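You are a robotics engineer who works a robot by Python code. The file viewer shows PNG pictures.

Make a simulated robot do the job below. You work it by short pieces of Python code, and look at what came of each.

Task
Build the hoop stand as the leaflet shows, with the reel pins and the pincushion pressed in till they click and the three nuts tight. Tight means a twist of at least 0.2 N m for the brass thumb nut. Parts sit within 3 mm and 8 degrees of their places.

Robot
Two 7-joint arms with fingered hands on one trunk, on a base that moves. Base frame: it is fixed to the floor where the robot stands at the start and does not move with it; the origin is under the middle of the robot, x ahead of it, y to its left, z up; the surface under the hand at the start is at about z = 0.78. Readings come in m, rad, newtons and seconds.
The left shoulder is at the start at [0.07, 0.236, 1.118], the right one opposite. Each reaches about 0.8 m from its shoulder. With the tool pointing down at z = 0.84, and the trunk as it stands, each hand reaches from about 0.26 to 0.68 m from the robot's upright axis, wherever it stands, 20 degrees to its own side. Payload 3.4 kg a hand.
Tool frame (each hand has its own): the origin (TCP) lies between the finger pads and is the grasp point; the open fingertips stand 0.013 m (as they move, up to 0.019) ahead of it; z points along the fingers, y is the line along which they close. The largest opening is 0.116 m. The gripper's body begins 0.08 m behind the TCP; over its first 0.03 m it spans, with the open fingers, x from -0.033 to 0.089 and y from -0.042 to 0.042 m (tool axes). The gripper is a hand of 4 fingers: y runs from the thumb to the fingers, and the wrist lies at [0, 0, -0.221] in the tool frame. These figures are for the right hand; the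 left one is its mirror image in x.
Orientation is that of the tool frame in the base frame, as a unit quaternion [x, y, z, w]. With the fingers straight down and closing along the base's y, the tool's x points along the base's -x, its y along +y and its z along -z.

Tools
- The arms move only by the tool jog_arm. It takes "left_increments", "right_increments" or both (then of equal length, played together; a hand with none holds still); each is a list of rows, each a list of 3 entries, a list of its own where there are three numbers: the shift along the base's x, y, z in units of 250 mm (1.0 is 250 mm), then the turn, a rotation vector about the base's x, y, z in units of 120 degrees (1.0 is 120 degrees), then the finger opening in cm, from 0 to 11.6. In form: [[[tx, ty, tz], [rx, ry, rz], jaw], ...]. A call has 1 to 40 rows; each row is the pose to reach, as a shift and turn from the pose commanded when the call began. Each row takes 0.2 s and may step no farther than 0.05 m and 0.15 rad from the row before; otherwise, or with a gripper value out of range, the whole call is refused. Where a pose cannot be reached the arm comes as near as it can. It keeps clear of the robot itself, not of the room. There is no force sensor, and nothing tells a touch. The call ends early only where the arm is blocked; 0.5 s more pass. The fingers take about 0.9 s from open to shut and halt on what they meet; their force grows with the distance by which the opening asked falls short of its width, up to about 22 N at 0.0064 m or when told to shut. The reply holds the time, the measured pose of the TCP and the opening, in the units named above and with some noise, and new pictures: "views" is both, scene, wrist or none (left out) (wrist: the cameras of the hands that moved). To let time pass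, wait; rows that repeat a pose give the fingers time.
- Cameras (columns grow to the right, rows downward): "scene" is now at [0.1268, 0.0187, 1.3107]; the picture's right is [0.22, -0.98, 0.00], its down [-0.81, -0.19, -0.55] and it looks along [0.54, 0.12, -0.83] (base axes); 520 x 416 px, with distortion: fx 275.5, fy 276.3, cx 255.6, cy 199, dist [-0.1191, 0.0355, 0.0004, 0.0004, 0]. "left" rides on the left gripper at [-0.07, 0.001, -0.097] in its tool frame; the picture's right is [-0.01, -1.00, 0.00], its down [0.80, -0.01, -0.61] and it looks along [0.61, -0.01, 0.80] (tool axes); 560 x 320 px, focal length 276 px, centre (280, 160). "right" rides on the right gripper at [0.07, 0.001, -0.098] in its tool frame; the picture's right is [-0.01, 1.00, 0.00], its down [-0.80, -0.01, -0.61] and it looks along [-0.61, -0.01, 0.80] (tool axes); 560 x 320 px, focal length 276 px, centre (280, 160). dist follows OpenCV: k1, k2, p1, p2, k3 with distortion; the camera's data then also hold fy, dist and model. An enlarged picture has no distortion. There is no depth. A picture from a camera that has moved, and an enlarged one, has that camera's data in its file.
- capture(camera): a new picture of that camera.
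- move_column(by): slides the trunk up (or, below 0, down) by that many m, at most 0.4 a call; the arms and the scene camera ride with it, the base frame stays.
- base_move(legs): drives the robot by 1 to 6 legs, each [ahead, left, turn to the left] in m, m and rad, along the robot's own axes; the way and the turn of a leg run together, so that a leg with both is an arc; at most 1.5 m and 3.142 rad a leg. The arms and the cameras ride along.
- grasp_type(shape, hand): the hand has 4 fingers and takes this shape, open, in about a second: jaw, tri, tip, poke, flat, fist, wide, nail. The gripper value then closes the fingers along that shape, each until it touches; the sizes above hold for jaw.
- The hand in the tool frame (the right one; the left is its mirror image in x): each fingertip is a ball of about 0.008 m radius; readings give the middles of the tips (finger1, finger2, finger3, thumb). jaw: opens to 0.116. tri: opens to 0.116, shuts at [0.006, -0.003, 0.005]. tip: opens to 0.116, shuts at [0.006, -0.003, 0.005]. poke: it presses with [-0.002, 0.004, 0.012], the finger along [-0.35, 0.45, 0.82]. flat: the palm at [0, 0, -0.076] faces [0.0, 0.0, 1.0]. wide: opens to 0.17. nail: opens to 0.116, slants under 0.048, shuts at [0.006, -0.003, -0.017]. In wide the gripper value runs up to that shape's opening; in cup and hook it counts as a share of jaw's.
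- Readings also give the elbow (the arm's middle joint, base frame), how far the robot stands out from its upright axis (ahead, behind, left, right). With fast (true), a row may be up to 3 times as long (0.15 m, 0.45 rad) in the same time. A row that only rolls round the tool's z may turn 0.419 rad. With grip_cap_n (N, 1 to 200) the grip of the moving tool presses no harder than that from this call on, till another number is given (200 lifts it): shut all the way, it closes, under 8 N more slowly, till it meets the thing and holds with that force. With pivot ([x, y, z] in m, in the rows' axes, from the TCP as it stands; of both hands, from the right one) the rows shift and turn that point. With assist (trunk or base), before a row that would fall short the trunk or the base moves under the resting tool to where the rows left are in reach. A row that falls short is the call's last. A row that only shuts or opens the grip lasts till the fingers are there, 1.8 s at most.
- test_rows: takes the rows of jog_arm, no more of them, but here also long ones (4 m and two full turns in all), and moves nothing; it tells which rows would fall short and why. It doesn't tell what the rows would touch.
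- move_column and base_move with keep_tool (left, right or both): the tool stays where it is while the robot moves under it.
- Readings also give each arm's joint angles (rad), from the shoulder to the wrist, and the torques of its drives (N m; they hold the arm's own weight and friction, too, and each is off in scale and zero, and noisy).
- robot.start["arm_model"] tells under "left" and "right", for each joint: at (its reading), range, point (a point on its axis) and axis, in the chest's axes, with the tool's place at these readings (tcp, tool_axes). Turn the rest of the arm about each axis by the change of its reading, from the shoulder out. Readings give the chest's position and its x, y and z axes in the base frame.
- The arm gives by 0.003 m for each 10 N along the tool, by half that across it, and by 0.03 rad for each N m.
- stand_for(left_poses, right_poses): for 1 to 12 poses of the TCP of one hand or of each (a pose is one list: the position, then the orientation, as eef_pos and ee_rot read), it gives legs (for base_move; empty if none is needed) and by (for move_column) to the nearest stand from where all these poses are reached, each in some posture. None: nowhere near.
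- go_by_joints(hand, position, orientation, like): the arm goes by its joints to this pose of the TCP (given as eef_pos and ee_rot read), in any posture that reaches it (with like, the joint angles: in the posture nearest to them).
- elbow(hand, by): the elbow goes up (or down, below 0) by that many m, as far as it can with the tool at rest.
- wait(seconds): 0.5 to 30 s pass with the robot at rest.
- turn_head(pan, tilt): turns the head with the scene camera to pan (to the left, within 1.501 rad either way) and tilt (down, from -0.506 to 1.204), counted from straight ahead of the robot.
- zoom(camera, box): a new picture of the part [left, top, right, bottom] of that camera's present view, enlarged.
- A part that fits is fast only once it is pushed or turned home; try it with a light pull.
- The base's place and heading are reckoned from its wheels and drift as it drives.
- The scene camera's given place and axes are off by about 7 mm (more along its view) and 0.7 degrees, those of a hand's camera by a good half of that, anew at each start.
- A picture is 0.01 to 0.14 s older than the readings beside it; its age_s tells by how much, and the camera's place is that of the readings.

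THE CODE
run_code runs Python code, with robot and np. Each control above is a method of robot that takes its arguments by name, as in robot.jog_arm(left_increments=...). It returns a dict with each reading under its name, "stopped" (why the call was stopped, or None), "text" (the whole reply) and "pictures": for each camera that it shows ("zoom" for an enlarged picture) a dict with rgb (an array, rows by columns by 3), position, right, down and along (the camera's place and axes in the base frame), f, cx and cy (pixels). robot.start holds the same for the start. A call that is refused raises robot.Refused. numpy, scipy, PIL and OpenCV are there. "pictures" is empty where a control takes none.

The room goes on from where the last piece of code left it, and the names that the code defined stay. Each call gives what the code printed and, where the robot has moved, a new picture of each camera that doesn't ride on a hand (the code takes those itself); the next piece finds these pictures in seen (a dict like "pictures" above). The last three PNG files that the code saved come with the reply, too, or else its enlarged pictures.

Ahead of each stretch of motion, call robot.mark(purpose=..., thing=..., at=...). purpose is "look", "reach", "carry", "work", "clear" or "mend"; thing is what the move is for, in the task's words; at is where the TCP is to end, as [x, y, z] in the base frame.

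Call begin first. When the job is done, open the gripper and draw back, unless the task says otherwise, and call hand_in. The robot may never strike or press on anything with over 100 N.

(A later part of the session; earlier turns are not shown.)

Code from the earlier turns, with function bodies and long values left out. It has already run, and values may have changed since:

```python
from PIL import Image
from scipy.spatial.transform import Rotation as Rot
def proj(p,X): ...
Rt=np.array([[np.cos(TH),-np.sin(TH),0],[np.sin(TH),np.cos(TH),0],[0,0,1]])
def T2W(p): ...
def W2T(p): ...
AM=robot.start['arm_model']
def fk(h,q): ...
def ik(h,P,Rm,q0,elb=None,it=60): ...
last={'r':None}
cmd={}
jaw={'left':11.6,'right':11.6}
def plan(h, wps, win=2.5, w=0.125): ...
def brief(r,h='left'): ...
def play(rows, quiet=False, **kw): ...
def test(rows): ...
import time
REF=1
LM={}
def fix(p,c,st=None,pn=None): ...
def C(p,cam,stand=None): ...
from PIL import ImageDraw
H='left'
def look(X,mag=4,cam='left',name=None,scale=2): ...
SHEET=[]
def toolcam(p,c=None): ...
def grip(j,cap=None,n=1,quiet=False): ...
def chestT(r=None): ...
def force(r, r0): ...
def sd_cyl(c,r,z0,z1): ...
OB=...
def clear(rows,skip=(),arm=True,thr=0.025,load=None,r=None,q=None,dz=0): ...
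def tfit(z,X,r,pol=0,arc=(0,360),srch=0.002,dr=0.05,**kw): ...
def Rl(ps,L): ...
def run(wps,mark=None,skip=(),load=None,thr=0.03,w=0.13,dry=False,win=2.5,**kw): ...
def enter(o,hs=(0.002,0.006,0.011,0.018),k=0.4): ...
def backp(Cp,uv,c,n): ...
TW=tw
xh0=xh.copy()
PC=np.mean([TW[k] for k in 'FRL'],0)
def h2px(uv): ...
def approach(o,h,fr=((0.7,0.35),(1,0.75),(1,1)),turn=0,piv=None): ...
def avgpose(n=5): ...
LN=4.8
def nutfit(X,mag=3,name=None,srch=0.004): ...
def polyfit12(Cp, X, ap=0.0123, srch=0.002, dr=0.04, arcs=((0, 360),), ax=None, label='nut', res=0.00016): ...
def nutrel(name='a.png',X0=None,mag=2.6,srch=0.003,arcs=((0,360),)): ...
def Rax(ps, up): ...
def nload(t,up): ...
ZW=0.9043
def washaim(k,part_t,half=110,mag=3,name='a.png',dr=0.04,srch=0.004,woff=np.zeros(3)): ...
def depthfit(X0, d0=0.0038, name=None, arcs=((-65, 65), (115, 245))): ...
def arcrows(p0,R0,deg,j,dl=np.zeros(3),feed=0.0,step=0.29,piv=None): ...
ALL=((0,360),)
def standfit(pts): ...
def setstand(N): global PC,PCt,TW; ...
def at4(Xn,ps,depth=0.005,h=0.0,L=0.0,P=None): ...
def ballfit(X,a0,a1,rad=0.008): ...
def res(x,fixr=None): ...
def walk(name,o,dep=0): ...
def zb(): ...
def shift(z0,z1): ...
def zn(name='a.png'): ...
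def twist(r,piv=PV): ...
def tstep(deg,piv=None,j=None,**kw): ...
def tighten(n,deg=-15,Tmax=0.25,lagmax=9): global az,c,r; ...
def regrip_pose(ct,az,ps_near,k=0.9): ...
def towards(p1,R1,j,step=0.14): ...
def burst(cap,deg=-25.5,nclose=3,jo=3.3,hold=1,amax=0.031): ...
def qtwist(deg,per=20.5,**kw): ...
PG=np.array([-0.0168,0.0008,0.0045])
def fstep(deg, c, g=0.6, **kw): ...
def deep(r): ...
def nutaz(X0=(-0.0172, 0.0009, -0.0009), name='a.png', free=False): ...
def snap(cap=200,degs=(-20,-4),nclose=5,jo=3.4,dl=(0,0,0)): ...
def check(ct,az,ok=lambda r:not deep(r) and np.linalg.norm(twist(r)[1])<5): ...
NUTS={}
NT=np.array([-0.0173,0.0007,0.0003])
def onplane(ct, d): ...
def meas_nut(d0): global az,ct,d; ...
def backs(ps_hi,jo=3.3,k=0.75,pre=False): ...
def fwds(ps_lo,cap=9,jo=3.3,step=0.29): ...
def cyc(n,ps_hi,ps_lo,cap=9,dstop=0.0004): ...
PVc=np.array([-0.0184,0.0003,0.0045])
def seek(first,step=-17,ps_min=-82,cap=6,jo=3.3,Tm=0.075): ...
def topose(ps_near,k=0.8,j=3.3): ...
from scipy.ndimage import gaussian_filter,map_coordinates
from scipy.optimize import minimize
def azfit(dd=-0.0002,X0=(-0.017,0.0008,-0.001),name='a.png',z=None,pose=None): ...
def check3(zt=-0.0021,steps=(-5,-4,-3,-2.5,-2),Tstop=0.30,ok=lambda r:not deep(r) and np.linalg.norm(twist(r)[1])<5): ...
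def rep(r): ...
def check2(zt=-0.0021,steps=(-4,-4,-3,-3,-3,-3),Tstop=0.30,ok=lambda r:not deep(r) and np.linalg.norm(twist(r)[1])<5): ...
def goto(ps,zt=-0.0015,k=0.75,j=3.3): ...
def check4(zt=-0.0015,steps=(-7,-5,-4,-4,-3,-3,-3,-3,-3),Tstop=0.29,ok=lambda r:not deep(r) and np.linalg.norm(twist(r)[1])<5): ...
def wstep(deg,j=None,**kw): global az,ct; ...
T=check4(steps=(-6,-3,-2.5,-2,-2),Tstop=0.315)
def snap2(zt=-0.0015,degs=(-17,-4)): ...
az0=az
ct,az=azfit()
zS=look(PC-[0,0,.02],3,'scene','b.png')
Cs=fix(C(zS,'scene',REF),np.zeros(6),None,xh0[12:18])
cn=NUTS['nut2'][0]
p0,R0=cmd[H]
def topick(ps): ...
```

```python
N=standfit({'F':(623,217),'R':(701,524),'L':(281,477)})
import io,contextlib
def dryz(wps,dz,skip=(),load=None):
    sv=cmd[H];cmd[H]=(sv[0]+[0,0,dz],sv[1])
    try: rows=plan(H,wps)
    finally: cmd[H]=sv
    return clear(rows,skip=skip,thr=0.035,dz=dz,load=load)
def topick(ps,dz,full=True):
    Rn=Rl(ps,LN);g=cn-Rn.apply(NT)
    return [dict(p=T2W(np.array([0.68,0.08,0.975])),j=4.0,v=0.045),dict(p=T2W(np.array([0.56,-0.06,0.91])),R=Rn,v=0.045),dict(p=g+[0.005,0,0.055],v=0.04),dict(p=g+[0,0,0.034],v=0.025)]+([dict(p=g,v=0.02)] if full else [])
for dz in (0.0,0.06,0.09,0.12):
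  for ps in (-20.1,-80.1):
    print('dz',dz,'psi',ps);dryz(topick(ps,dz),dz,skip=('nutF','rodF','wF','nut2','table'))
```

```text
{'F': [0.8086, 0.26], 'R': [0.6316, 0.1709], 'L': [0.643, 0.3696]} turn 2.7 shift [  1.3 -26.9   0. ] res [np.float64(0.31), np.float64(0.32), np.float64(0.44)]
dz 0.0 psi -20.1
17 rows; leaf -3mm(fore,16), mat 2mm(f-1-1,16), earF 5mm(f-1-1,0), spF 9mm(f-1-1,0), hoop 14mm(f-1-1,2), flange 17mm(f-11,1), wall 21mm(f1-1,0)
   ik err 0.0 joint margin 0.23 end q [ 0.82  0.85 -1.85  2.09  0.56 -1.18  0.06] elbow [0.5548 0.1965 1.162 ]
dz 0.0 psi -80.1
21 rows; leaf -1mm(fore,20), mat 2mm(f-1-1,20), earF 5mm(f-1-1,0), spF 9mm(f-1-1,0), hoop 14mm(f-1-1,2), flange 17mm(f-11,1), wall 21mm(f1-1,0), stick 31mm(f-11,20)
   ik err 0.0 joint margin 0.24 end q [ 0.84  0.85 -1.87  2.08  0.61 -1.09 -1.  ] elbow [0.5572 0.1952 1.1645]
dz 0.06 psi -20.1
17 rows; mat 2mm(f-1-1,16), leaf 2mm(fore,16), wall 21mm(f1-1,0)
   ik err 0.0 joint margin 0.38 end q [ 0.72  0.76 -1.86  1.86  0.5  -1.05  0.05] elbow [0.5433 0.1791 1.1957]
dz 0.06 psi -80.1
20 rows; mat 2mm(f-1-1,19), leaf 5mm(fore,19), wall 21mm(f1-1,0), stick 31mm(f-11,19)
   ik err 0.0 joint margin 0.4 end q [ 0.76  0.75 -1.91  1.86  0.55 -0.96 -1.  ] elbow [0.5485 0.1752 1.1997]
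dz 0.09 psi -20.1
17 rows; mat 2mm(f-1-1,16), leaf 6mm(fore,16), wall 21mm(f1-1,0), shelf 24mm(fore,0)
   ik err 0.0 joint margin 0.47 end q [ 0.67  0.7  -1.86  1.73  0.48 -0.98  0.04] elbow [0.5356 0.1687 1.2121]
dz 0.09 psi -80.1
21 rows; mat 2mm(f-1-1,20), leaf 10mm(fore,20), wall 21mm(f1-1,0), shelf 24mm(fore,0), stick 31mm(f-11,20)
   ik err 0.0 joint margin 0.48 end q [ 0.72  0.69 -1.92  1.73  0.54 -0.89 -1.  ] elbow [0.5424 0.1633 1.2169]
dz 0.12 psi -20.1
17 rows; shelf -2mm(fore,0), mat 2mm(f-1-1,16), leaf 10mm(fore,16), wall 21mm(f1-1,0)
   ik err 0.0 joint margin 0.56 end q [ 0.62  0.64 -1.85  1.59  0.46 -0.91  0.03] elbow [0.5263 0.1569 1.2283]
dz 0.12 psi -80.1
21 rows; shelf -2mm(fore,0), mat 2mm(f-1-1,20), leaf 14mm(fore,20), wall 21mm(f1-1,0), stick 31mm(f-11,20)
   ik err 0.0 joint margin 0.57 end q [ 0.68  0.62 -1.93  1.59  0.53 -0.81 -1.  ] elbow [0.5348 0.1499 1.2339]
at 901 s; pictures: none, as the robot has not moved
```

```python
setstand(N)
print(np.round(AM['left']['range'],2).tolist())
r=last['r'];cp,cR=chestT(r)
Rn=Rl(-20.1,LN);g=cn-Rn.apply(NT)
for dz in (0,0.06):
  q=np.array([0.82,0.85,-1.85,2.09,0.56,-1.18,0.06]);c_=cp+[0,0,dz]
  for i in range(9):
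    q,e,pts=ik('left',cR.T@(g-c_),cR.T@Rn.as_matrix(),q,it=15);A=(pts@cR.T+c_)@Rt;s=np.linspace(0,1,20)[:,None]
    print(dz,q.round(2),'elbow',A[3].round(3),'leaf',round((OB['leaf'](A[3]*(1-s)+A[5]*s)-0.044).min()*1000),round((OB['leaf'](A[1]*(1-s)+A[3]*s)-0.052).min()*1000))
    p_,R_,pt,ax=fk('left',q);J=np.vstack([np.cross(ax,p_-pt).T,ax.T]);nv=np.linalg.svd(J)[2][-1];nv*=np.sign((cR@np.cross(ax[:3],pt[3]-pt[:3]).T@nv[:3])[2]);q=q+0.15*nv
print(OB['leaf'](np.array([[0.465,0.0,1.05],[0.5,0.05,1.05],[0.43,0.05,1.05],[0.465,0.05,1.08]])))
```

```text
[[-1.15, 2.97], [-0.4, 2.57], [-2.57, 2.57], [0.03, 2.51], [-2.86, 2.86], [-2.01, 2.01], [-3.0, 3.0]]
0 [ 0.82  0.85 -1.85  2.09  0.56 -1.18  0.06] elbow [0.555 0.197 1.162] leaf -4 92
0 [ 0.91  0.83 -1.95  2.09  0.58 -1.14  0.11] elbow [0.565 0.188 1.171] leaf 1 104
0 [ 1.    0.81 -2.05  2.09  0.59 -1.11  0.17] elbow [0.575 0.178 1.181] leaf 6 116
0 [ 1.08  0.77 -2.14  2.09  0.61 -1.07  0.23] elbow [0.585 0.166 1.191] leaf 11 127
0 [ 1.16  0.73 -2.23  2.09  0.63 -1.04  0.29] elbow [0.593 0.153 1.202] leaf 15 138
0 [ 1.24  0.68 -2.32  2.09  0.64 -0.99  0.36] elbow [0.601 0.139 1.213] leaf 20 148
0 [ 1.31  0.62 -2.4   2.09  0.65 -0.95  0.43] elbow [0.608 0.122 1.224] leaf 26 157
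0 [ 1.38  0.56 -2.48  2.09  0.66 -0.9   0.5 ] elbow [0.613 0.105 1.236] leaf 30 165
0 [ 1.43  0.49 -2.55  2.09  0.66 -0.85  0.59] elbow [0.617 0.085 1.247] leaf 34 173
0.06 [ 0.74  0.75 -1.88  1.86  0.5  -1.04  0.06] elbow [0.545 0.177 1.197] leaf 2 116
0.06 [ 0.82  0.73 -1.98  1.86  0.52 -1.01  0.12] elbow [0.556 0.168 1.205] leaf 7 129
0.06 [ 0.9   0.7  -2.08  1.86  0.54 -0.98  0.19] elbow [0.566 0.156 1.214] leaf 12 141
0.06 [ 0.98  0.66 -2.17  1.86  0.55 -0.95  0.25] elbow [0.576 0.144 1.223] leaf 16 154
0.06 [ 1.05  0.62 -2.27  1.86  0.57 -0.91  0.32] elbow [0.584 0.13  1.232] leaf 21 165
0.06 [ 1.12  0.56 -2.35  1.86  0.58 -0.87  0.4 ] elbow [0.592 0.114 1.241] leaf 26 176
0.06 [ 1.18  0.51 -2.44  1.86  0.59 -0.83  0.48] elbow [0.598 0.097 1.251] leaf 31 186
0.06 [ 1.24  0.44 -2.52  1.86  0.6  -0.79  0.56] elbow [0.602 0.079 1.26 ] leaf 35 194
0.06 [ 1.27  0.4  -2.57  1.86  0.6  -0.77  0.62] elbow [0.604 0.067 1.266] leaf 38 200
[0.035  0.0353 0.0308 0.0303]
at 901 s; pictures: none, as the robot has not moved
```

```python
ps=-20.1;Rn=Rl(ps,LN);g=cn-Rn.apply(NT);p0,R0=cmd[H]
wps=[dict(p=p0+[0,0,0.032],v=0.02),dict(p=T2W(np.array([0.76,0.20,0.968])),j=4.0,v=0.04),dict(p=T2W(np.array([0.64,0.06,0.962])),R=Rn,v=0.045),dict(p=T2W(np.array([0.55,-0.05,0.92])),v=0.045),dict(p=g+[0.004,0,0.075],v=0.035)]
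rows,qe=run(wps,mark=('reach','brass thumb nut',g+[0,0,0.075]),skip=('rodF','wF'),thr=0.035)
```

```text
16 rows; nutF 2mm(f-11,0), earF 10mm(f-11,0), spF 14mm(f-1-1,0), wall 15mm(f1-1,0), flange 21mm(f-11,0), hoop 25mm(f-11,0), leaf 28mm(cam,11)
   ik err 0.0 joint margin 0.16 end q [ 0.93  0.96 -1.79  2.32  0.69 -1.33  0.05] elbow [0.5635 0.2134 1.1922]
t=905.6 stop=None left p=[0.4938 0.0786 0.877 ] err_mm=[ 1.7855  2.504  -0.3466] rot_err_deg=[ 0.03 -0.13 -0.25] w=0.0404
   q=[0.96, 0.969, -1.815, 2.337, 0.688, -1.325, 0.052] tq=[5.76, 1.83, 3.63, 3.03, -0.07, -0.08, 0.0] elbowT=[0.5661 0.2179 1.1958] chest=[0.2082, -0.0428, 1.3002]
at 906 s; pictures: scene
```

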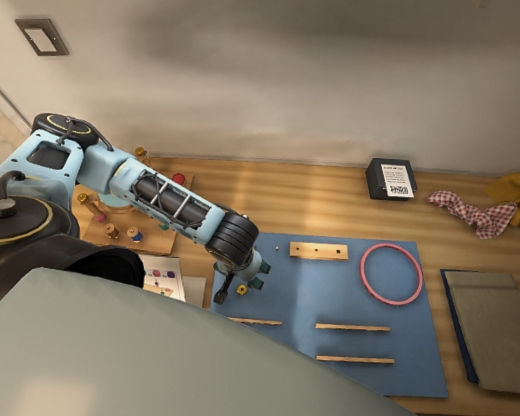

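```python
robot.mark(purpose='reach',thing='brass thumb nut',at=[float(x) for x in cmd[H][0]])
r=robot.elbow(hand='left',by=0.065); last['r']=r; print(r['text'][:300]); brief(r,H)
h,ctn,z=nutfit(cn,4,'a.png')
c12,ap,ph_,sc=polyfit12(C(z,'left',REF),h-[0,0,0.0013],0.01255,srch=0.001,dr=0.03);print(W2T(c12).round(4),ap,ph_,sc,W2T(cn))
```

```text
time_s: 906.8
left_eef_pos: [0.4936, 0.0786, 0.877]
left_ee_rot: [0.999, -0.031, 0.043, 0.001]
left_gripper_width: 0.0404
left_shape: jaw
left_fingertips: [[-0.0189, 0.028, 0.0047], [0.0191, 0.0276, 0.0034], [0.0188, -0.028, 0.0038], [-0.0189, -0.0276, 0.0045]]
left_joint angles: [1.449, 0.796, -2.3
t=906.8 stop=None left p=[0.4936 0.0786 0.877 ] err_mm=[ 1.5855  2.504  -0.3466] rot_err_deg=[ 0.03 -0.13 -0.25] w=0.0404
   q=[1.449, 0.796, -2.316, 2.334, 0.768, -1.103, 0.314] tq=[7.88, 0.21, 3.44, 2.48, 0.01, 0.04, -0.07] elbowT=[0.6092 0.1616 1.2594] chest=[0.208, -0.0419, 1.3017]
bore [ 0.4743 -0.063   0.8006] 3.55 top [ 0.474  -0.0632  0.8006] 11.2 in tool [-27.1    4.9   74.33]
[ 0.474  -0.063   0.7993] 0.012473447792227843 10.348923444364539 0.9685134111363918 [ 0.4728 -0.0629  0.8006]
at 907 s; pictures: scene, a.png
```

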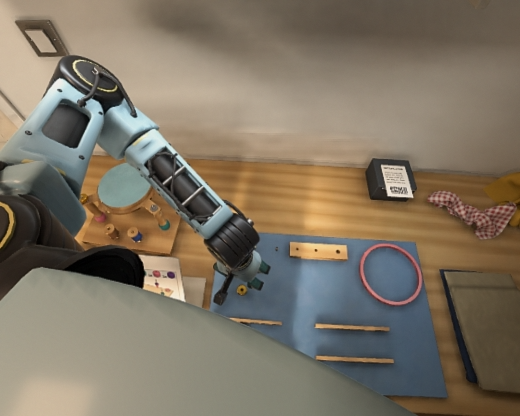

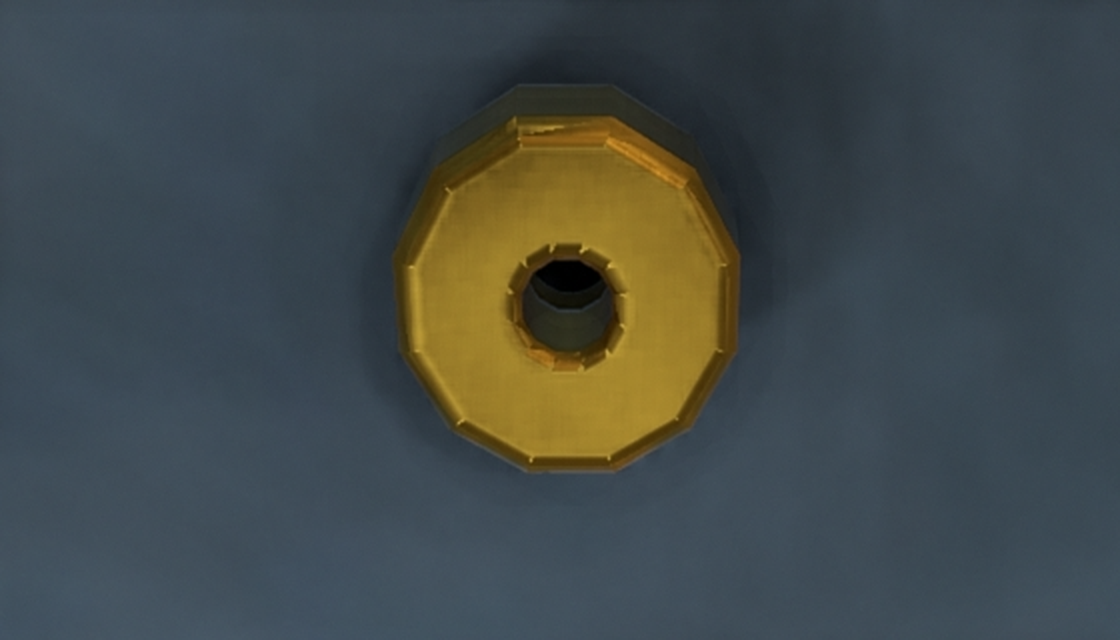

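```python
cn=np.r_[c12[:2],0.8006];ps=ph_-30
tp,tR=avgpose(3);p0,R0=cmd[H];Rn=Rl(ps,LN);g=p0+(cn-tp)-Rn.apply(NT)
wp=[dict(p=g+[0,0,0.035],R=Rn,j=3.6,v=0.025),dict(p=g+[0,0,0.012],j=3.5,v=0.016),dict(p=g+[0,0,0.0005],v=0.012)]
rows=plan(H,wp,win=2);qe=clear(rows,skip=('table',),thr=0.04)
robot.mark(purpose='reach',thing='brass thumb nut',at=[float(x) for x in g])
r=play({H:rows});time.sleep(0.7);clear(rows[-1:],skip=('table',),thr=0.04)
c1,c2,z=nutrel('a.png')
```

```text
6 rows; nut2 1mm(f-1-1,5), mat 3mm(f-1-1,5), leaf 24mm(fore,5)
   ik err 0.0 joint margin 0.2 end q [ 1.26  0.67 -2.33  2.09  0.65 -1.    0.38] elbow [0.6024 0.1333 1.2135]
t=908.3 stop=None left p=[0.4879 0.074  0.8032] err_mm=[-0.266   1.9175  0.0024] rot_err_deg=[ 0.12 -0.13 -0.13] w=0.0342
   q=[1.148, 0.74, -2.206, 2.108, 0.621, -1.072, 0.288] tq=[6.57, 0.66, 2.67, 3.16, 0.07, 0.04, 0.02] elbowT=[0.5935 0.1571 1.1961] chest=[0.2076, -0.0422, 1.3004]
1 rows; nut2 1mm(f-1-1,0), mat 3mm(f-1-1,0), leaf 18mm(fore,0)
   ik err 0.0 joint margin 0.36 end q [ 1.15  0.74 -2.2   2.1   0.63 -1.06  0.28] elbow [0.5909 0.1545 1.197 ]
nut top in tool [-16.89  -0.64   0.34] apothem 12.29 phase 0.6 score 1.0 by size [-15.46  -0.68   2.99]
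at 908 s; pictures: scene, a.png
```

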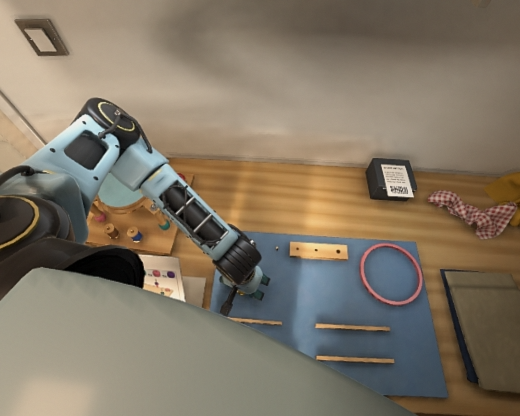

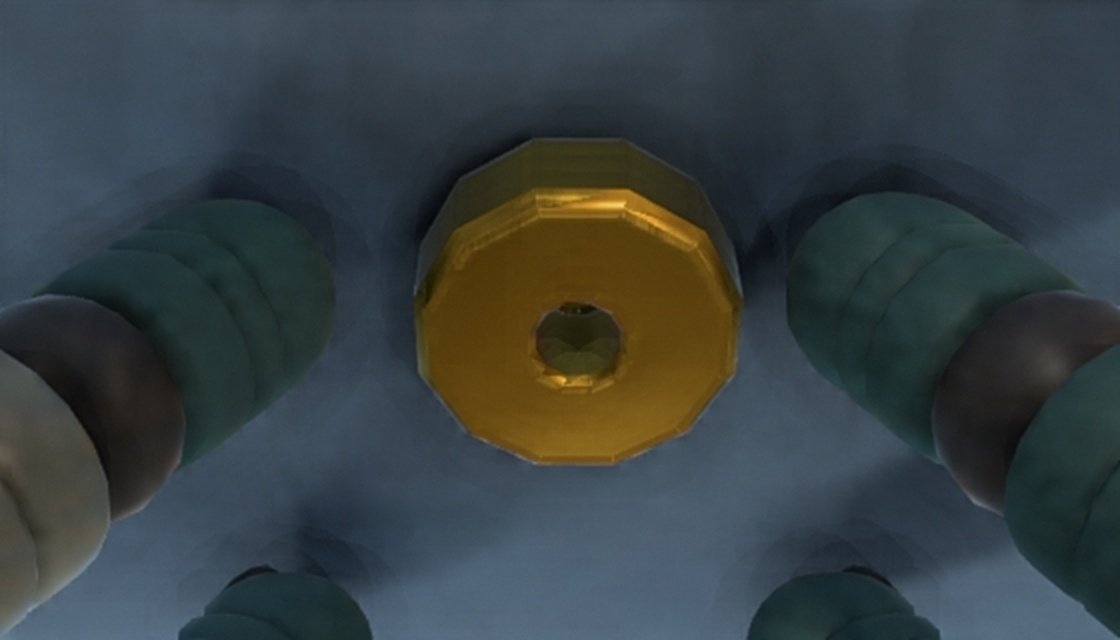

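```python
p0,R0=cmd[H];p1=p0+R0.apply([0.0004,-0.0009,0.0002])
r=play({H:[(p1,R0,3.2)]+[(p1,R0,0)]*6},grip_cap_n=5);rep(r)
c1,c2,z=nutrel('a.png',X0=np.array([-0.0175,0.0008,0.001]))
```

```text
t=910.0 stop=None left p=[0.4881 0.0744 0.8029] err_mm=[-0.5256  1.4392 -0.1318] rot_err_deg=[ 0.13 -0.02 -0.24] w=0.0204
   q=[1.148, 0.742, -2.206, 2.107, 0.625, -1.07, 0.284] tq=[7.37, 1.55, 3.37, 2.7, -0.23, 0.1, 0.02] elbowT=[0.5935 0.1571 1.1961] chest=[0.2073, -0.0422, 1.3003]
t 910.0 psi -19.9 TWIST 0.005 F on nut [ 0.7 -1.1] near tips [[-18.9, 18.7, 3.8], [-18.0, -17.8, 5.1]]
nut top in tool [-16.33   0.84   1.1 ] apothem 12.34 phase 0.9 score 0.92 by size [-15.13   0.83   3.32]
at 910 s; pictures: scene, a.png
```

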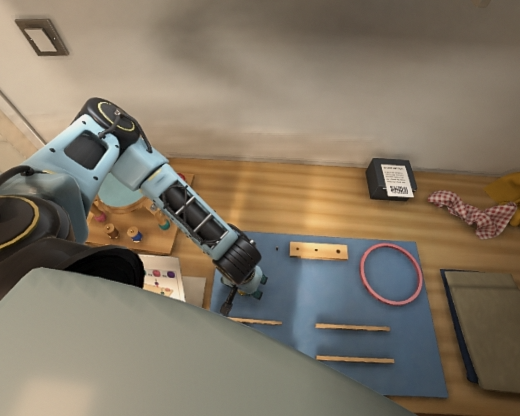

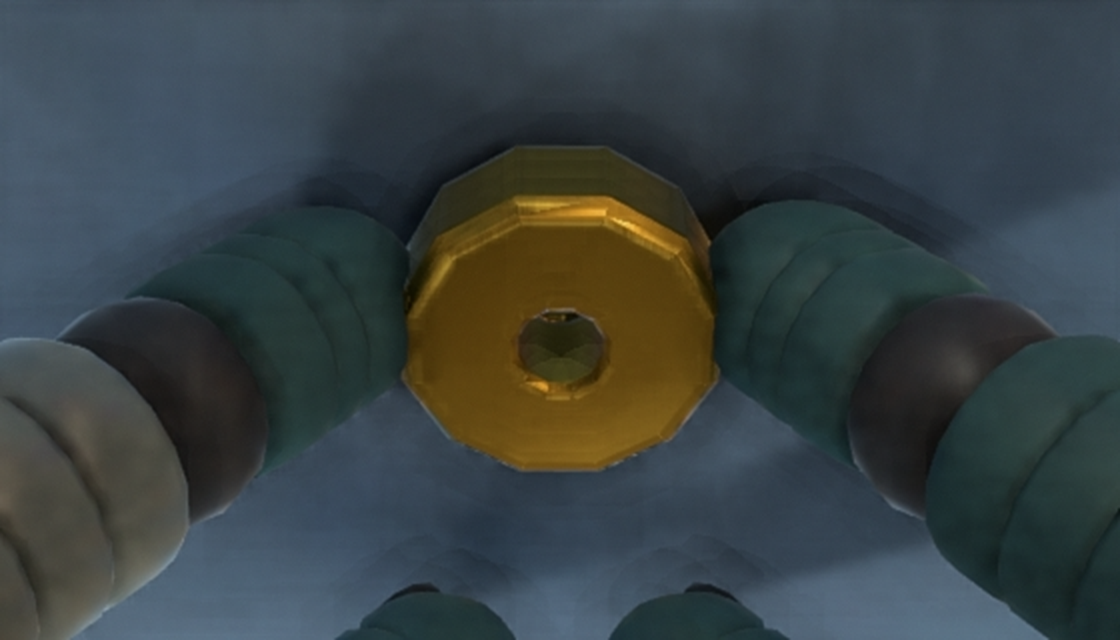

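```python
nup=np.array([0.0837,0,-0.9965]);ntop=np.array([-0.0163,0.00085,0.0012]);nbot=ntop-nup*0.0141
OB.pop('nut2',None)
p0,R0=cmd[H];Rn=Rax(-20,nup);gR=LM['tipR']+[0,0,0.020]-Rn.apply(nbot)
wps=[dict(p=p0+[0,0,0.012],v=0.008),dict(p=p0+[0.004,-0.003,0.05],v=0.025),dict(p=T2W(np.array([0.57,-0.03,0.93])),v=0.04),dict(p=T2W(np.array([0.63,0.08,0.972])),R=Rn,v=0.04),dict(p=gR+[0,0,0.012],v=0.03),dict(p=gR,v=0.012)]
rows,qe=run(wps,mark=('carry','brass thumb nut',gR),skip=('table','mat'),load=nload(ntop,nup),thr=0.035)
cc,az=nutaz(ntop,'b.png',free=True)
o,c,z=washaim('R',nbot)
```

```text
16 rows; leaf 18mm(fore,0), rodR 19mm(load,15), wR 34mm(load,15)
   ik err 0.0 joint margin 0.15 end q [ 1.72  1.89 -2.13  2.17  1.25 -1.18 -1.14] elbow [0.4044 0.3514 1.2769]
t=913.7 stop=None left p=[0.5735 0.3473 0.9536] err_mm=[ 2.0748  1.1794 -1.7585] rot_err_deg=[ 0.12 -0.02  0.22] w=0.0195
   q=[1.595, 1.876, -2.032, 2.176, 1.262, -1.141, -1.114] tq=[2.16, 0.35, 5.14, 1.34, -0.1, 0.02, 0.03] elbowT=[0.4098 0.3555 1.2872] chest=[0.2064, -0.0412, 1.3017]
   top in tool [-15.1   0.9   2.7] ap 12.18 sc 0.77 flat az 10.8 lag from corner grip -14.2
washer r 9.73 score 1.01 offset T [-0.93  1.42 18.44] arm says [ 1.05  1.83 18.44]
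at 914 s; pictures: scene, b.png, a.png
```

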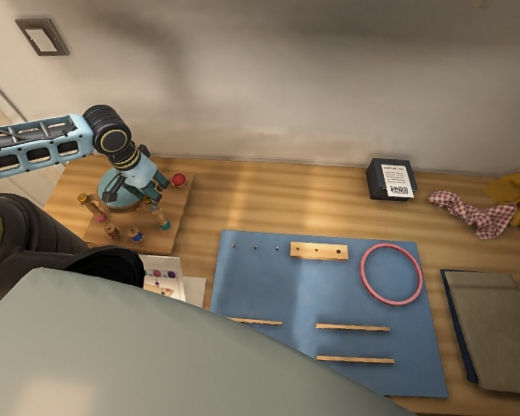

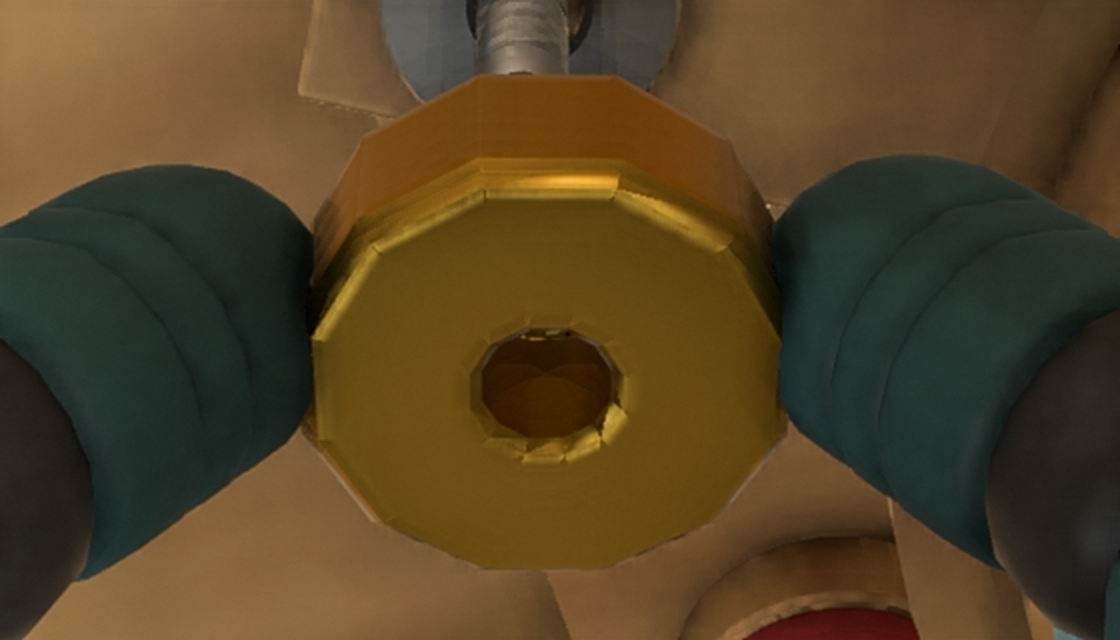

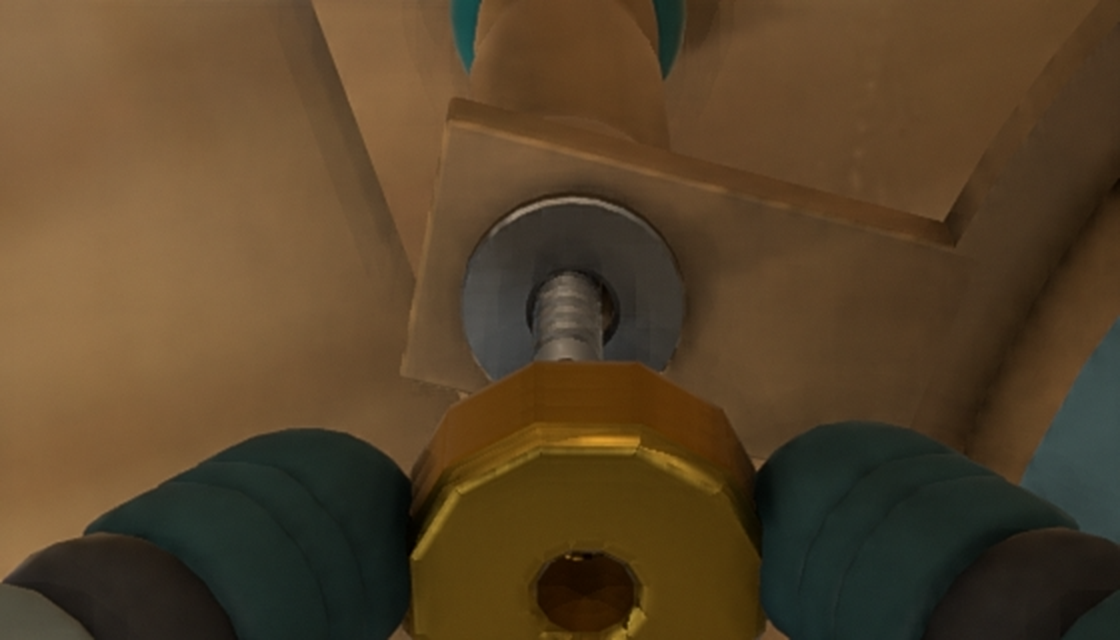

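```python
def nut6(c,up,ph0,name='a.png',fixz=None):
    z=robot.zoom(camera='left',box=[200,62,360,154])['pictures']['zoom'];Ct=toolcam(z);c0=Ct['position']
    f=np.sqrt(z['rgb'].astype(float)+4);gx=gaussian_filter(f,(1.2,1.2,0),order=(0,1,0));gy=gaussian_filter(f,(1.2,1.2,0),order=(1,0,0))
    def pj(P):
        v=P-c0;w=v@Ct['along'];return Ct['cx']+Ct['f']*(v@Ct['right'])/w,Ct['cy']+Ct['f']*(v@Ct['down'])/w
    E=[(0.01255,0.0013,110,250,1),(0.01255,0.0013,-65,65,1),(0.0113,0,110,250,0.6),(0.01255,0.0093,180-55,180+55,1),(0.0033,0.0009,0,360,0.8)]
    def edges(x):
        u_=Rot.from_rotvec(np.radians([x[4],x[3],0])).apply(up);e1=np.array([1.,0,0]);e1=e1-u_*(e1@u_);e1/=np.linalg.norm(e1);e2=np.cross(u_,e1);cc=c+x[:3]*1e-3;ph=np.radians(x[5]);out=[]
        for ap,dz,a0,a1,w in E:
            a=np.radians(np.arange(a0,a1,3.));nn=np.round((a-ph)/(np.pi/6))*np.pi/6+ph;rr=ap/np.cos(a-nn)
            P=cc-u_*dz+rr[:,None]*(np.cos(a)[:,None]*e1+np.sin(a)[:,None]*e2);t=-np.sin(nn)[:,None]*e1+np.cos(nn)[:,None]*e2
            u,v=pj(P);u2,v2=pj(P+t*1e-4);n=np.stack([v2-v,u-u2]);n/=np.linalg.norm(n,axis=0);out.append((u,v,n,w))
        return out,cc,u_
    def sc(x):
        s=0
        for u,v,n,w in edges(x)[0]:
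            g=np.stack([map_coordinates(gx[...,k],[v,u],order=1)*n[0]+map_coordinates(gy[...,k],[v,u],order=1)*n[1] for k in range(3)],-1);s+=w*np.sqrt(np.linalg.norm(g,axis=-1)).mean()
        return s
    res=[]
    for t0 in (-5,-2.5,0,2.5,5):
      for dx in (-0.4,0.4):
        x0=np.array([dx,0,0,t0,0,ph0]);o=minimize(lambda x:-sc(x),x0,method='Nelder-Mead',options=dict(initial_simplex=x0+np.vstack([np.zeros(6),np.diag([.3,.3,.6,1.5,1.5,1.5])]),xatol=0.01,fatol=1e-4,maxfev=700));res.append((o.fun,o.x))
    res.sort(key=lambda t:t[0])
    for fv,x in res[:4]: print(round(-fv,3),(edges(x)[1]*1000).round(2),edges(x)[2].round(3),round(x[5],1))
    ed,cc,u_=edges(res[0][1]);im=Image.fromarray(z['rgb']).resize((z['rgb'].shape[1]*2,z['rgb'].shape[0]*2),Image.BICUBIC);dr_=ImageDraw.Draw(im)
    for u,v,n,w in ed:
        for a_,b_ in zip(u[::2],v[::2]): dr_.rectangle([a_*2,b_*2,a_*2+1,b_*2+1],fill='lime')
    im.save(name);return cc,u_
cc,uu=nut6(ntop,nup,0.8)
```

```text
3.603 [-14.89   0.73   3.  ] [ 0.112 -0.013 -0.994] -0.6
3.603 [-14.89   0.73   3.  ] [ 0.112 -0.013 -0.994] -0.6
3.603 [-14.89   0.73   3.  ] [ 0.112 -0.013 -0.994] -0.6
3.603 [-14.89   0.73   3.  ] [ 0.111 -0.013 -0.994] -0.6
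at 914 s; pictures: a.png
```

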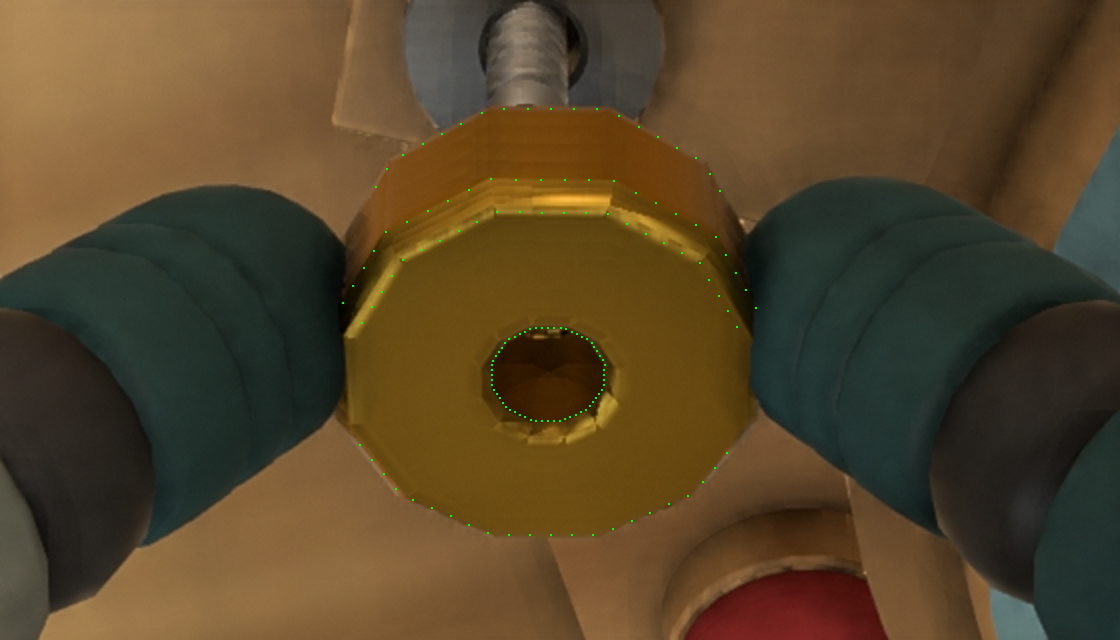

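```python
ntop=cc.copy();nup=np.array([0.104,-0.008,-0.9945]);nbot=ntop-nup*0.0141
def washaim2(k,part_t,half=115,mag=4,name='a.png',rod=(0,0.0005,0),ks=0.8,n=3):
    tp,tR=avgpose();up=tR.inv().apply([0,0,1.]);X=tR.inv().apply(np.r_[LM['tip'+k][:2],ZW-0.0003]-tp);L=[]
    for i in range(n):
        z=look(LM['tip'+k]-[0,0,0.010],mag,'left',name);c0=toolcam(z)['position']
        c,rr,sc=tfit(z,X,0.0099,0,arc=(180-half,180+half),srch=0.004,dr=0.05,ax=-up,label='washer',res=0.00012);L.append(np.r_[c,rr])
    m=np.mean(L,0);c,rr=m[:3],m[3];c2=c0+(c-c0)*(1+ks*(0.01003/rr-1))
    for nm,cx in (('plane',c),('size',c2)):
        tip_t=cx+up*(0.9187-ZW+0.0003)+rod;o=tR.apply(part_t-tip_t);print(nm,'r',round(rr*1000,2),'offset T',(o@Rt*1000).round(2),'in tool',((part_t-tip_t)*1000).round(2))
    print('arm says',((tp+tR.apply(part_t)-LM['tip'+k])@Rt*1000).round(2));return o,c2,z
o,c,z=washaim2('R',nbot,half=125);Image.fromarray(np.hstack([np.array(s) for s in SHEET[-2:]])).save('b.png')
```

```text
plane r 9.87 offset T [ 0.25  1.5  16.77] in tool [  1.14  -1.49 -16.74]
size r 9.87 offset T [-0.49  1.79 18.53] in tool [  0.5   -1.5  -18.56]
arm says [ 2.24  1.41 16.77]
at 914 s; pictures: a.png, b.png
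```

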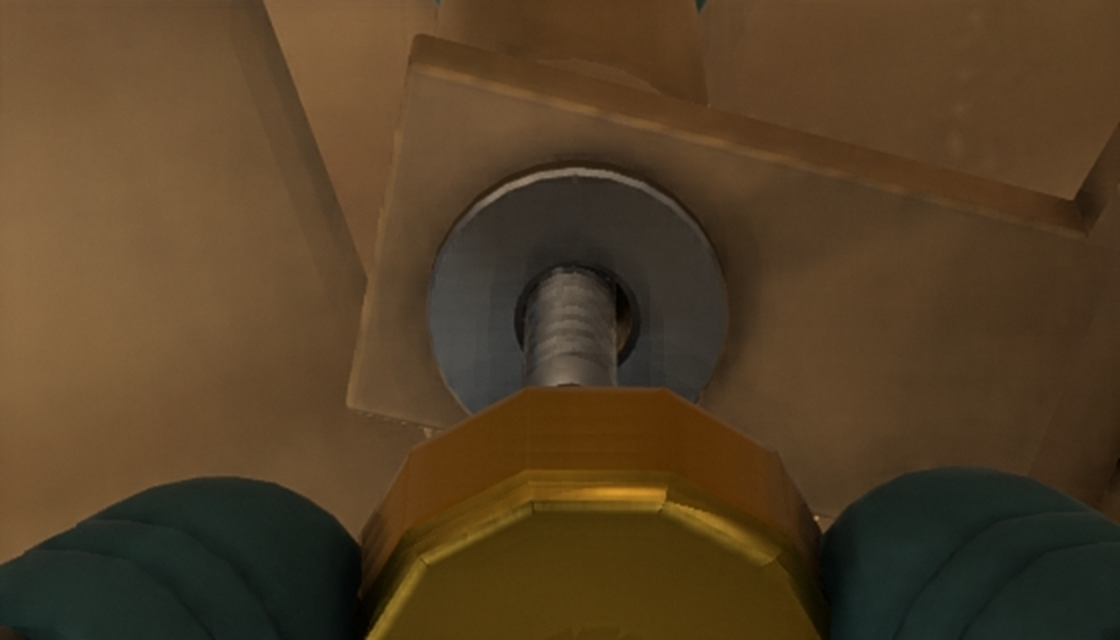

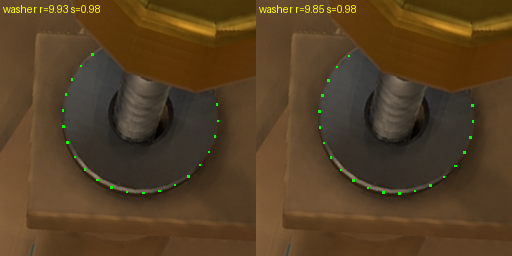

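```python
tp,tR=avgpose();up=tR.inv().apply([0,0,1.]);Ct=toolcam(z)
for hz in (0.0168,0.0185):
    e=backp(Ct,h2px((569,383)),nbot-up*hz,up)+[0.00195,0,0];print(hz,((nbot-e)*1000).round(2))
o=tR.apply([0.0008,-0.0015,-0.0176])
robot.mark(purpose='carry',thing='brass thumb nut',at=[float(x) for x in cmd[H][0]-o+[0,0,-0.008]])
r=approach(o,0.004)
o,c,z=washaim2('R',nbot,half=100)
```

```text
0.0168 [  1.68  -1.4  -16.55]
0.0185 [  1.    -1.42 -18.32]
t=915.3 stop=None left p=[0.5718 0.3446 0.9396] err_mm=[-0.2314  0.0276 -2.1549] rot_err_deg=[ 0.12 -0.02  0.22] w=0.0195
   q=[1.574, 1.848, -2.063, 2.159, 1.237, -1.093, -1.091] tq=[2.88, -0.1, 5.21, 1.41, -0.03, 0.01, 0.02] elbowT=[0.4168 0.3516 1.2869] chest=[0.2063, -0.0412, 1.3016]
plane r 9.84 offset T [-0.63 -0.04  2.37] in tool [-0.37  0.25 -2.41]
size r 9.84 offset T [-1.56  0.28  4.32] in tool [-1.19  0.27 -4.44]
arm says [ 1.09 -0.57  2.37]
at 915 s; pictures: scene, a.png
```

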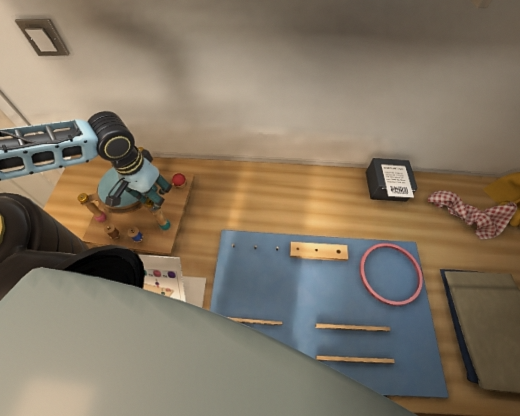

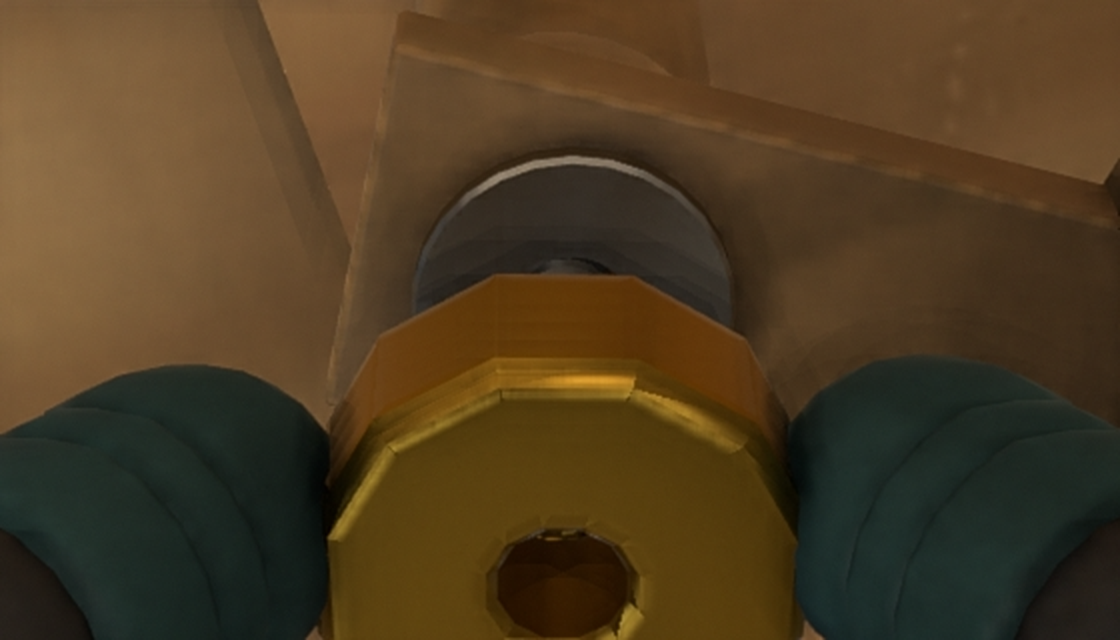

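```python
r0=last['r'];o=cmd[H][1].apply([-0.0003,0.00025,0])
r=enter(o,hs=(0.002,0.005,0.0085,0.0115,0.014),k=0.7)
rep(r);print(force(r,r0).round(1))
cc,uu=nut6(ntop-[0,0,0.0003],nup,0,name=None)
d,ct,az=depthfit(cc,0.004,'a.png',arcs=ALL)
tp,tR=avgpose();print('nut top z',(tp+tR.apply(cc))[2])
```

```text
t=916.6 stop=None left p=[0.572  0.3448 0.9277] err_mm=[-0.2501  0.0645 -0.0549] rot_err_deg=[ 0.12 -0.02  0.22] w=0.0169
   q=[1.555, 1.82, -2.087, 2.135, 1.222, -1.049, -1.075] tq=[2.18, -0.19, 4.4, 1.4, 0.26, 0.12, 0.01] elbowT=[0.4236 0.3471 1.2884] chest=[0.2065, -0.041, 1.3017]
t 916.6 psi -19.8 TWIST -0.017 F on nut [-0.6 -1.3] near tips [[-18.8, 17.4, 4.2], [-18.6, -16.3, 4.2]]
[0.2 0.4 2.7]
4.189 [-15.59   0.76   1.66] [ 0.056  0.028 -0.998] -0.7
4.189 [-15.59   0.76   1.66] [ 0.056  0.028 -0.998] -0.7
4.189 [-15.59   0.76   1.66] [ 0.056  0.028 -0.998] -0.7
4.189 [-15.59   0.76   1.65] [ 0.056  0.028 -0.998] -0.7
Traceback (most recent call last):
  File "code447", line 4, in <module>
    cc,uu=nut6(ntop-[0,0,0.0003],nup,0,name=None)
          ~~~~^^^^^^^^^^^^^^^^^^^^^^^^^^^^^^^^^^^
  File "code444", line 28, in nut6
    im.save(name);return cc,u_
    ~~~~~~~^^^^^^
ValueError: unknown file extension:
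at 917 s; pictures: scene, 2700_zoom.png
```

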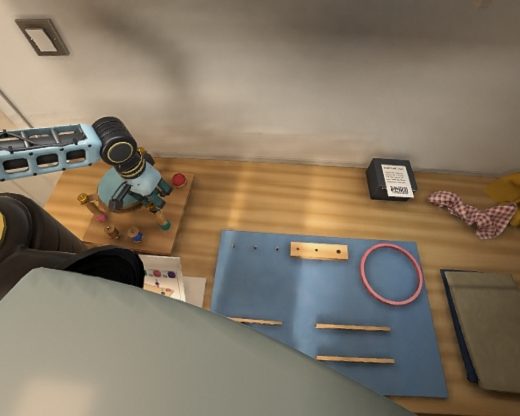

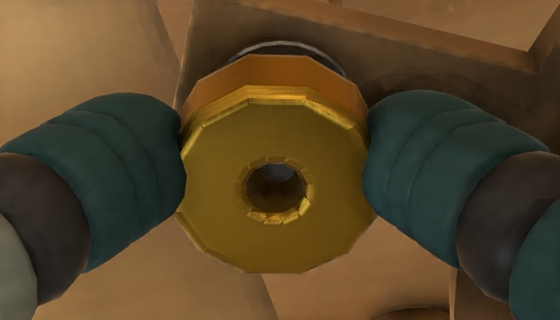

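```python
cc=np.array([-0.01559,0.00076,0.00166])
d,ct,az=depthfit(cc,0.0045,'a.png',arcs=ALL)
tp,tR=avgpose();print('nut top z',(tp+tR.apply(cc))[2])
p0,R0=cmd[H];piv=PVc+(cc-PG)*[1,1,0]*0.7
rows=arcrows(p0,R0,-100,0,feed=0.0003,step=0.2,piv=piv)
q=clear(rows,skip=('rodR','wR'),thr=0.03);print(test({H:rows})[:100])
```

```text
tip depth 5.19 (score 0.7 ) top in tool [-13.7   0.4   3.6] ap 12.1 flat az 9.4 hand -19.9 lag -0.7
nut top z 0.9252062430235992
10 rows; earR 11mm(f-1-1,9), spR 15mm(f-1-1,9), flange 23mm(f-1-1,2), hoop 23mm(f-1-1,2)
   ik err 0.0 joint margin 0.11 end q [ 1.49  1.79 -2.03  2.11  1.38 -1.08 -2.89] elbow [0.4293 0.347  1.2926]
every row is in reach
left fingertips at the last pose, as now bent (base frame): [[0.54, 0.351, 0.9
at 917 s; pictures: scene, a.png
```

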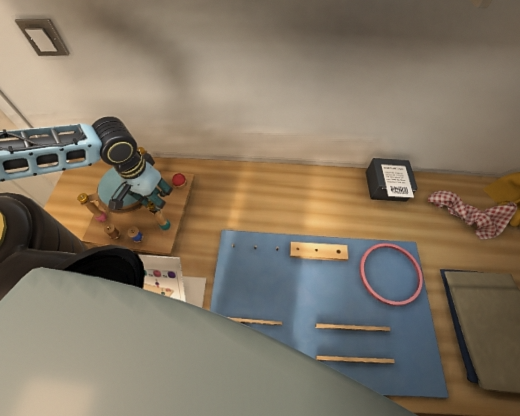

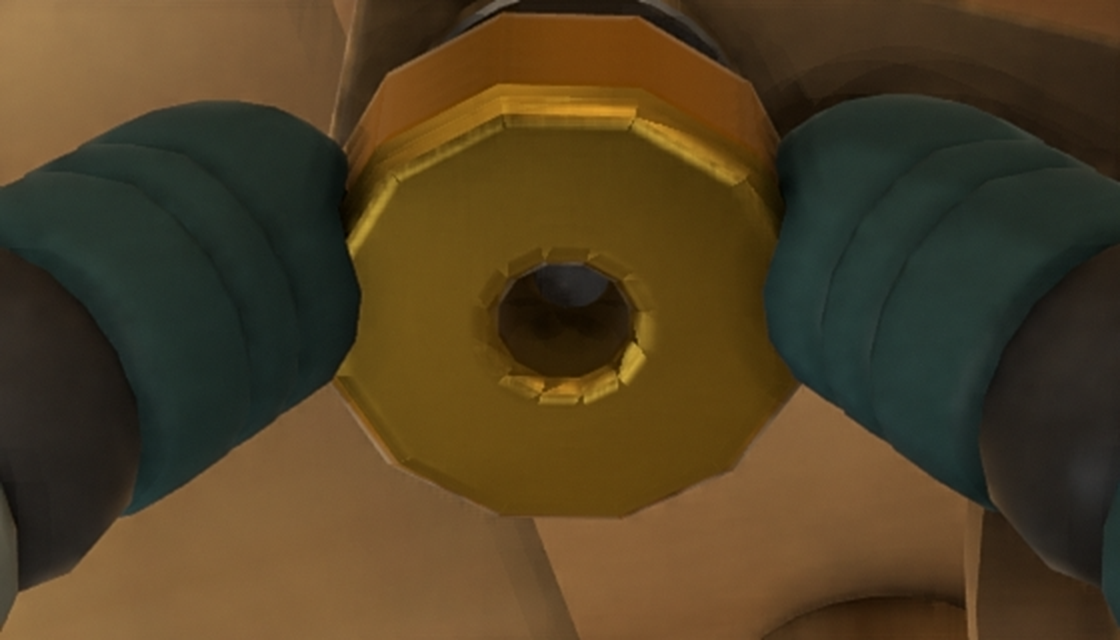

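```python
p0,R0=cmd[H];piv=PVc+(np.array([-0.0152,0.0007,0])-PG)*[1,1,0]*0.7
rows=arcrows(p0,R0,-100,0,dl=np.array([0,0,-0.0017]),feed=0.0004,step=0.2,piv=piv)
robot.mark(purpose='work',thing='brass thumb nut',at=[float(x) for x in rows[-1][0]])
r=play({H:rows},fast=True,quiet=True);time.sleep(0.3);rep(r);print(force(r,r0).round(1),r['stopped'])
cc,uu=nut6(cc,nup,0,name='b.png');d,ct,az=depthfit(cc,0.004,'a.png',arcs=ALL)
```

```text
t 919.1 psi -120.2 TWIST -0.061 F on nut [-1.7 -1.9] near tips [[-18.8, 17.4, 4.2], [-18.6, -16.3, 4.2]]
[1.4 0.4 2. ] None
4.283 [-16.19   0.39   1.23] [ 0.099  0.013 -0.995] 1.8
4.283 [-16.19   0.4    1.24] [ 0.099  0.011 -0.995] 1.7
4.283 [-16.18   0.4    1.25] [ 0.099  0.011 -0.995] 1.7
4.282 [-16.17   0.39   1.27] [ 0.098  0.014 -0.995] 1.7
tip depth 3.68 (score 1.34 ) top in tool [-16.    0.2   1.6] ap 12.45 flat az 1.2 hand -120.1 lag 1.3
at 919 s; pictures: scene, b.png, a.png
```

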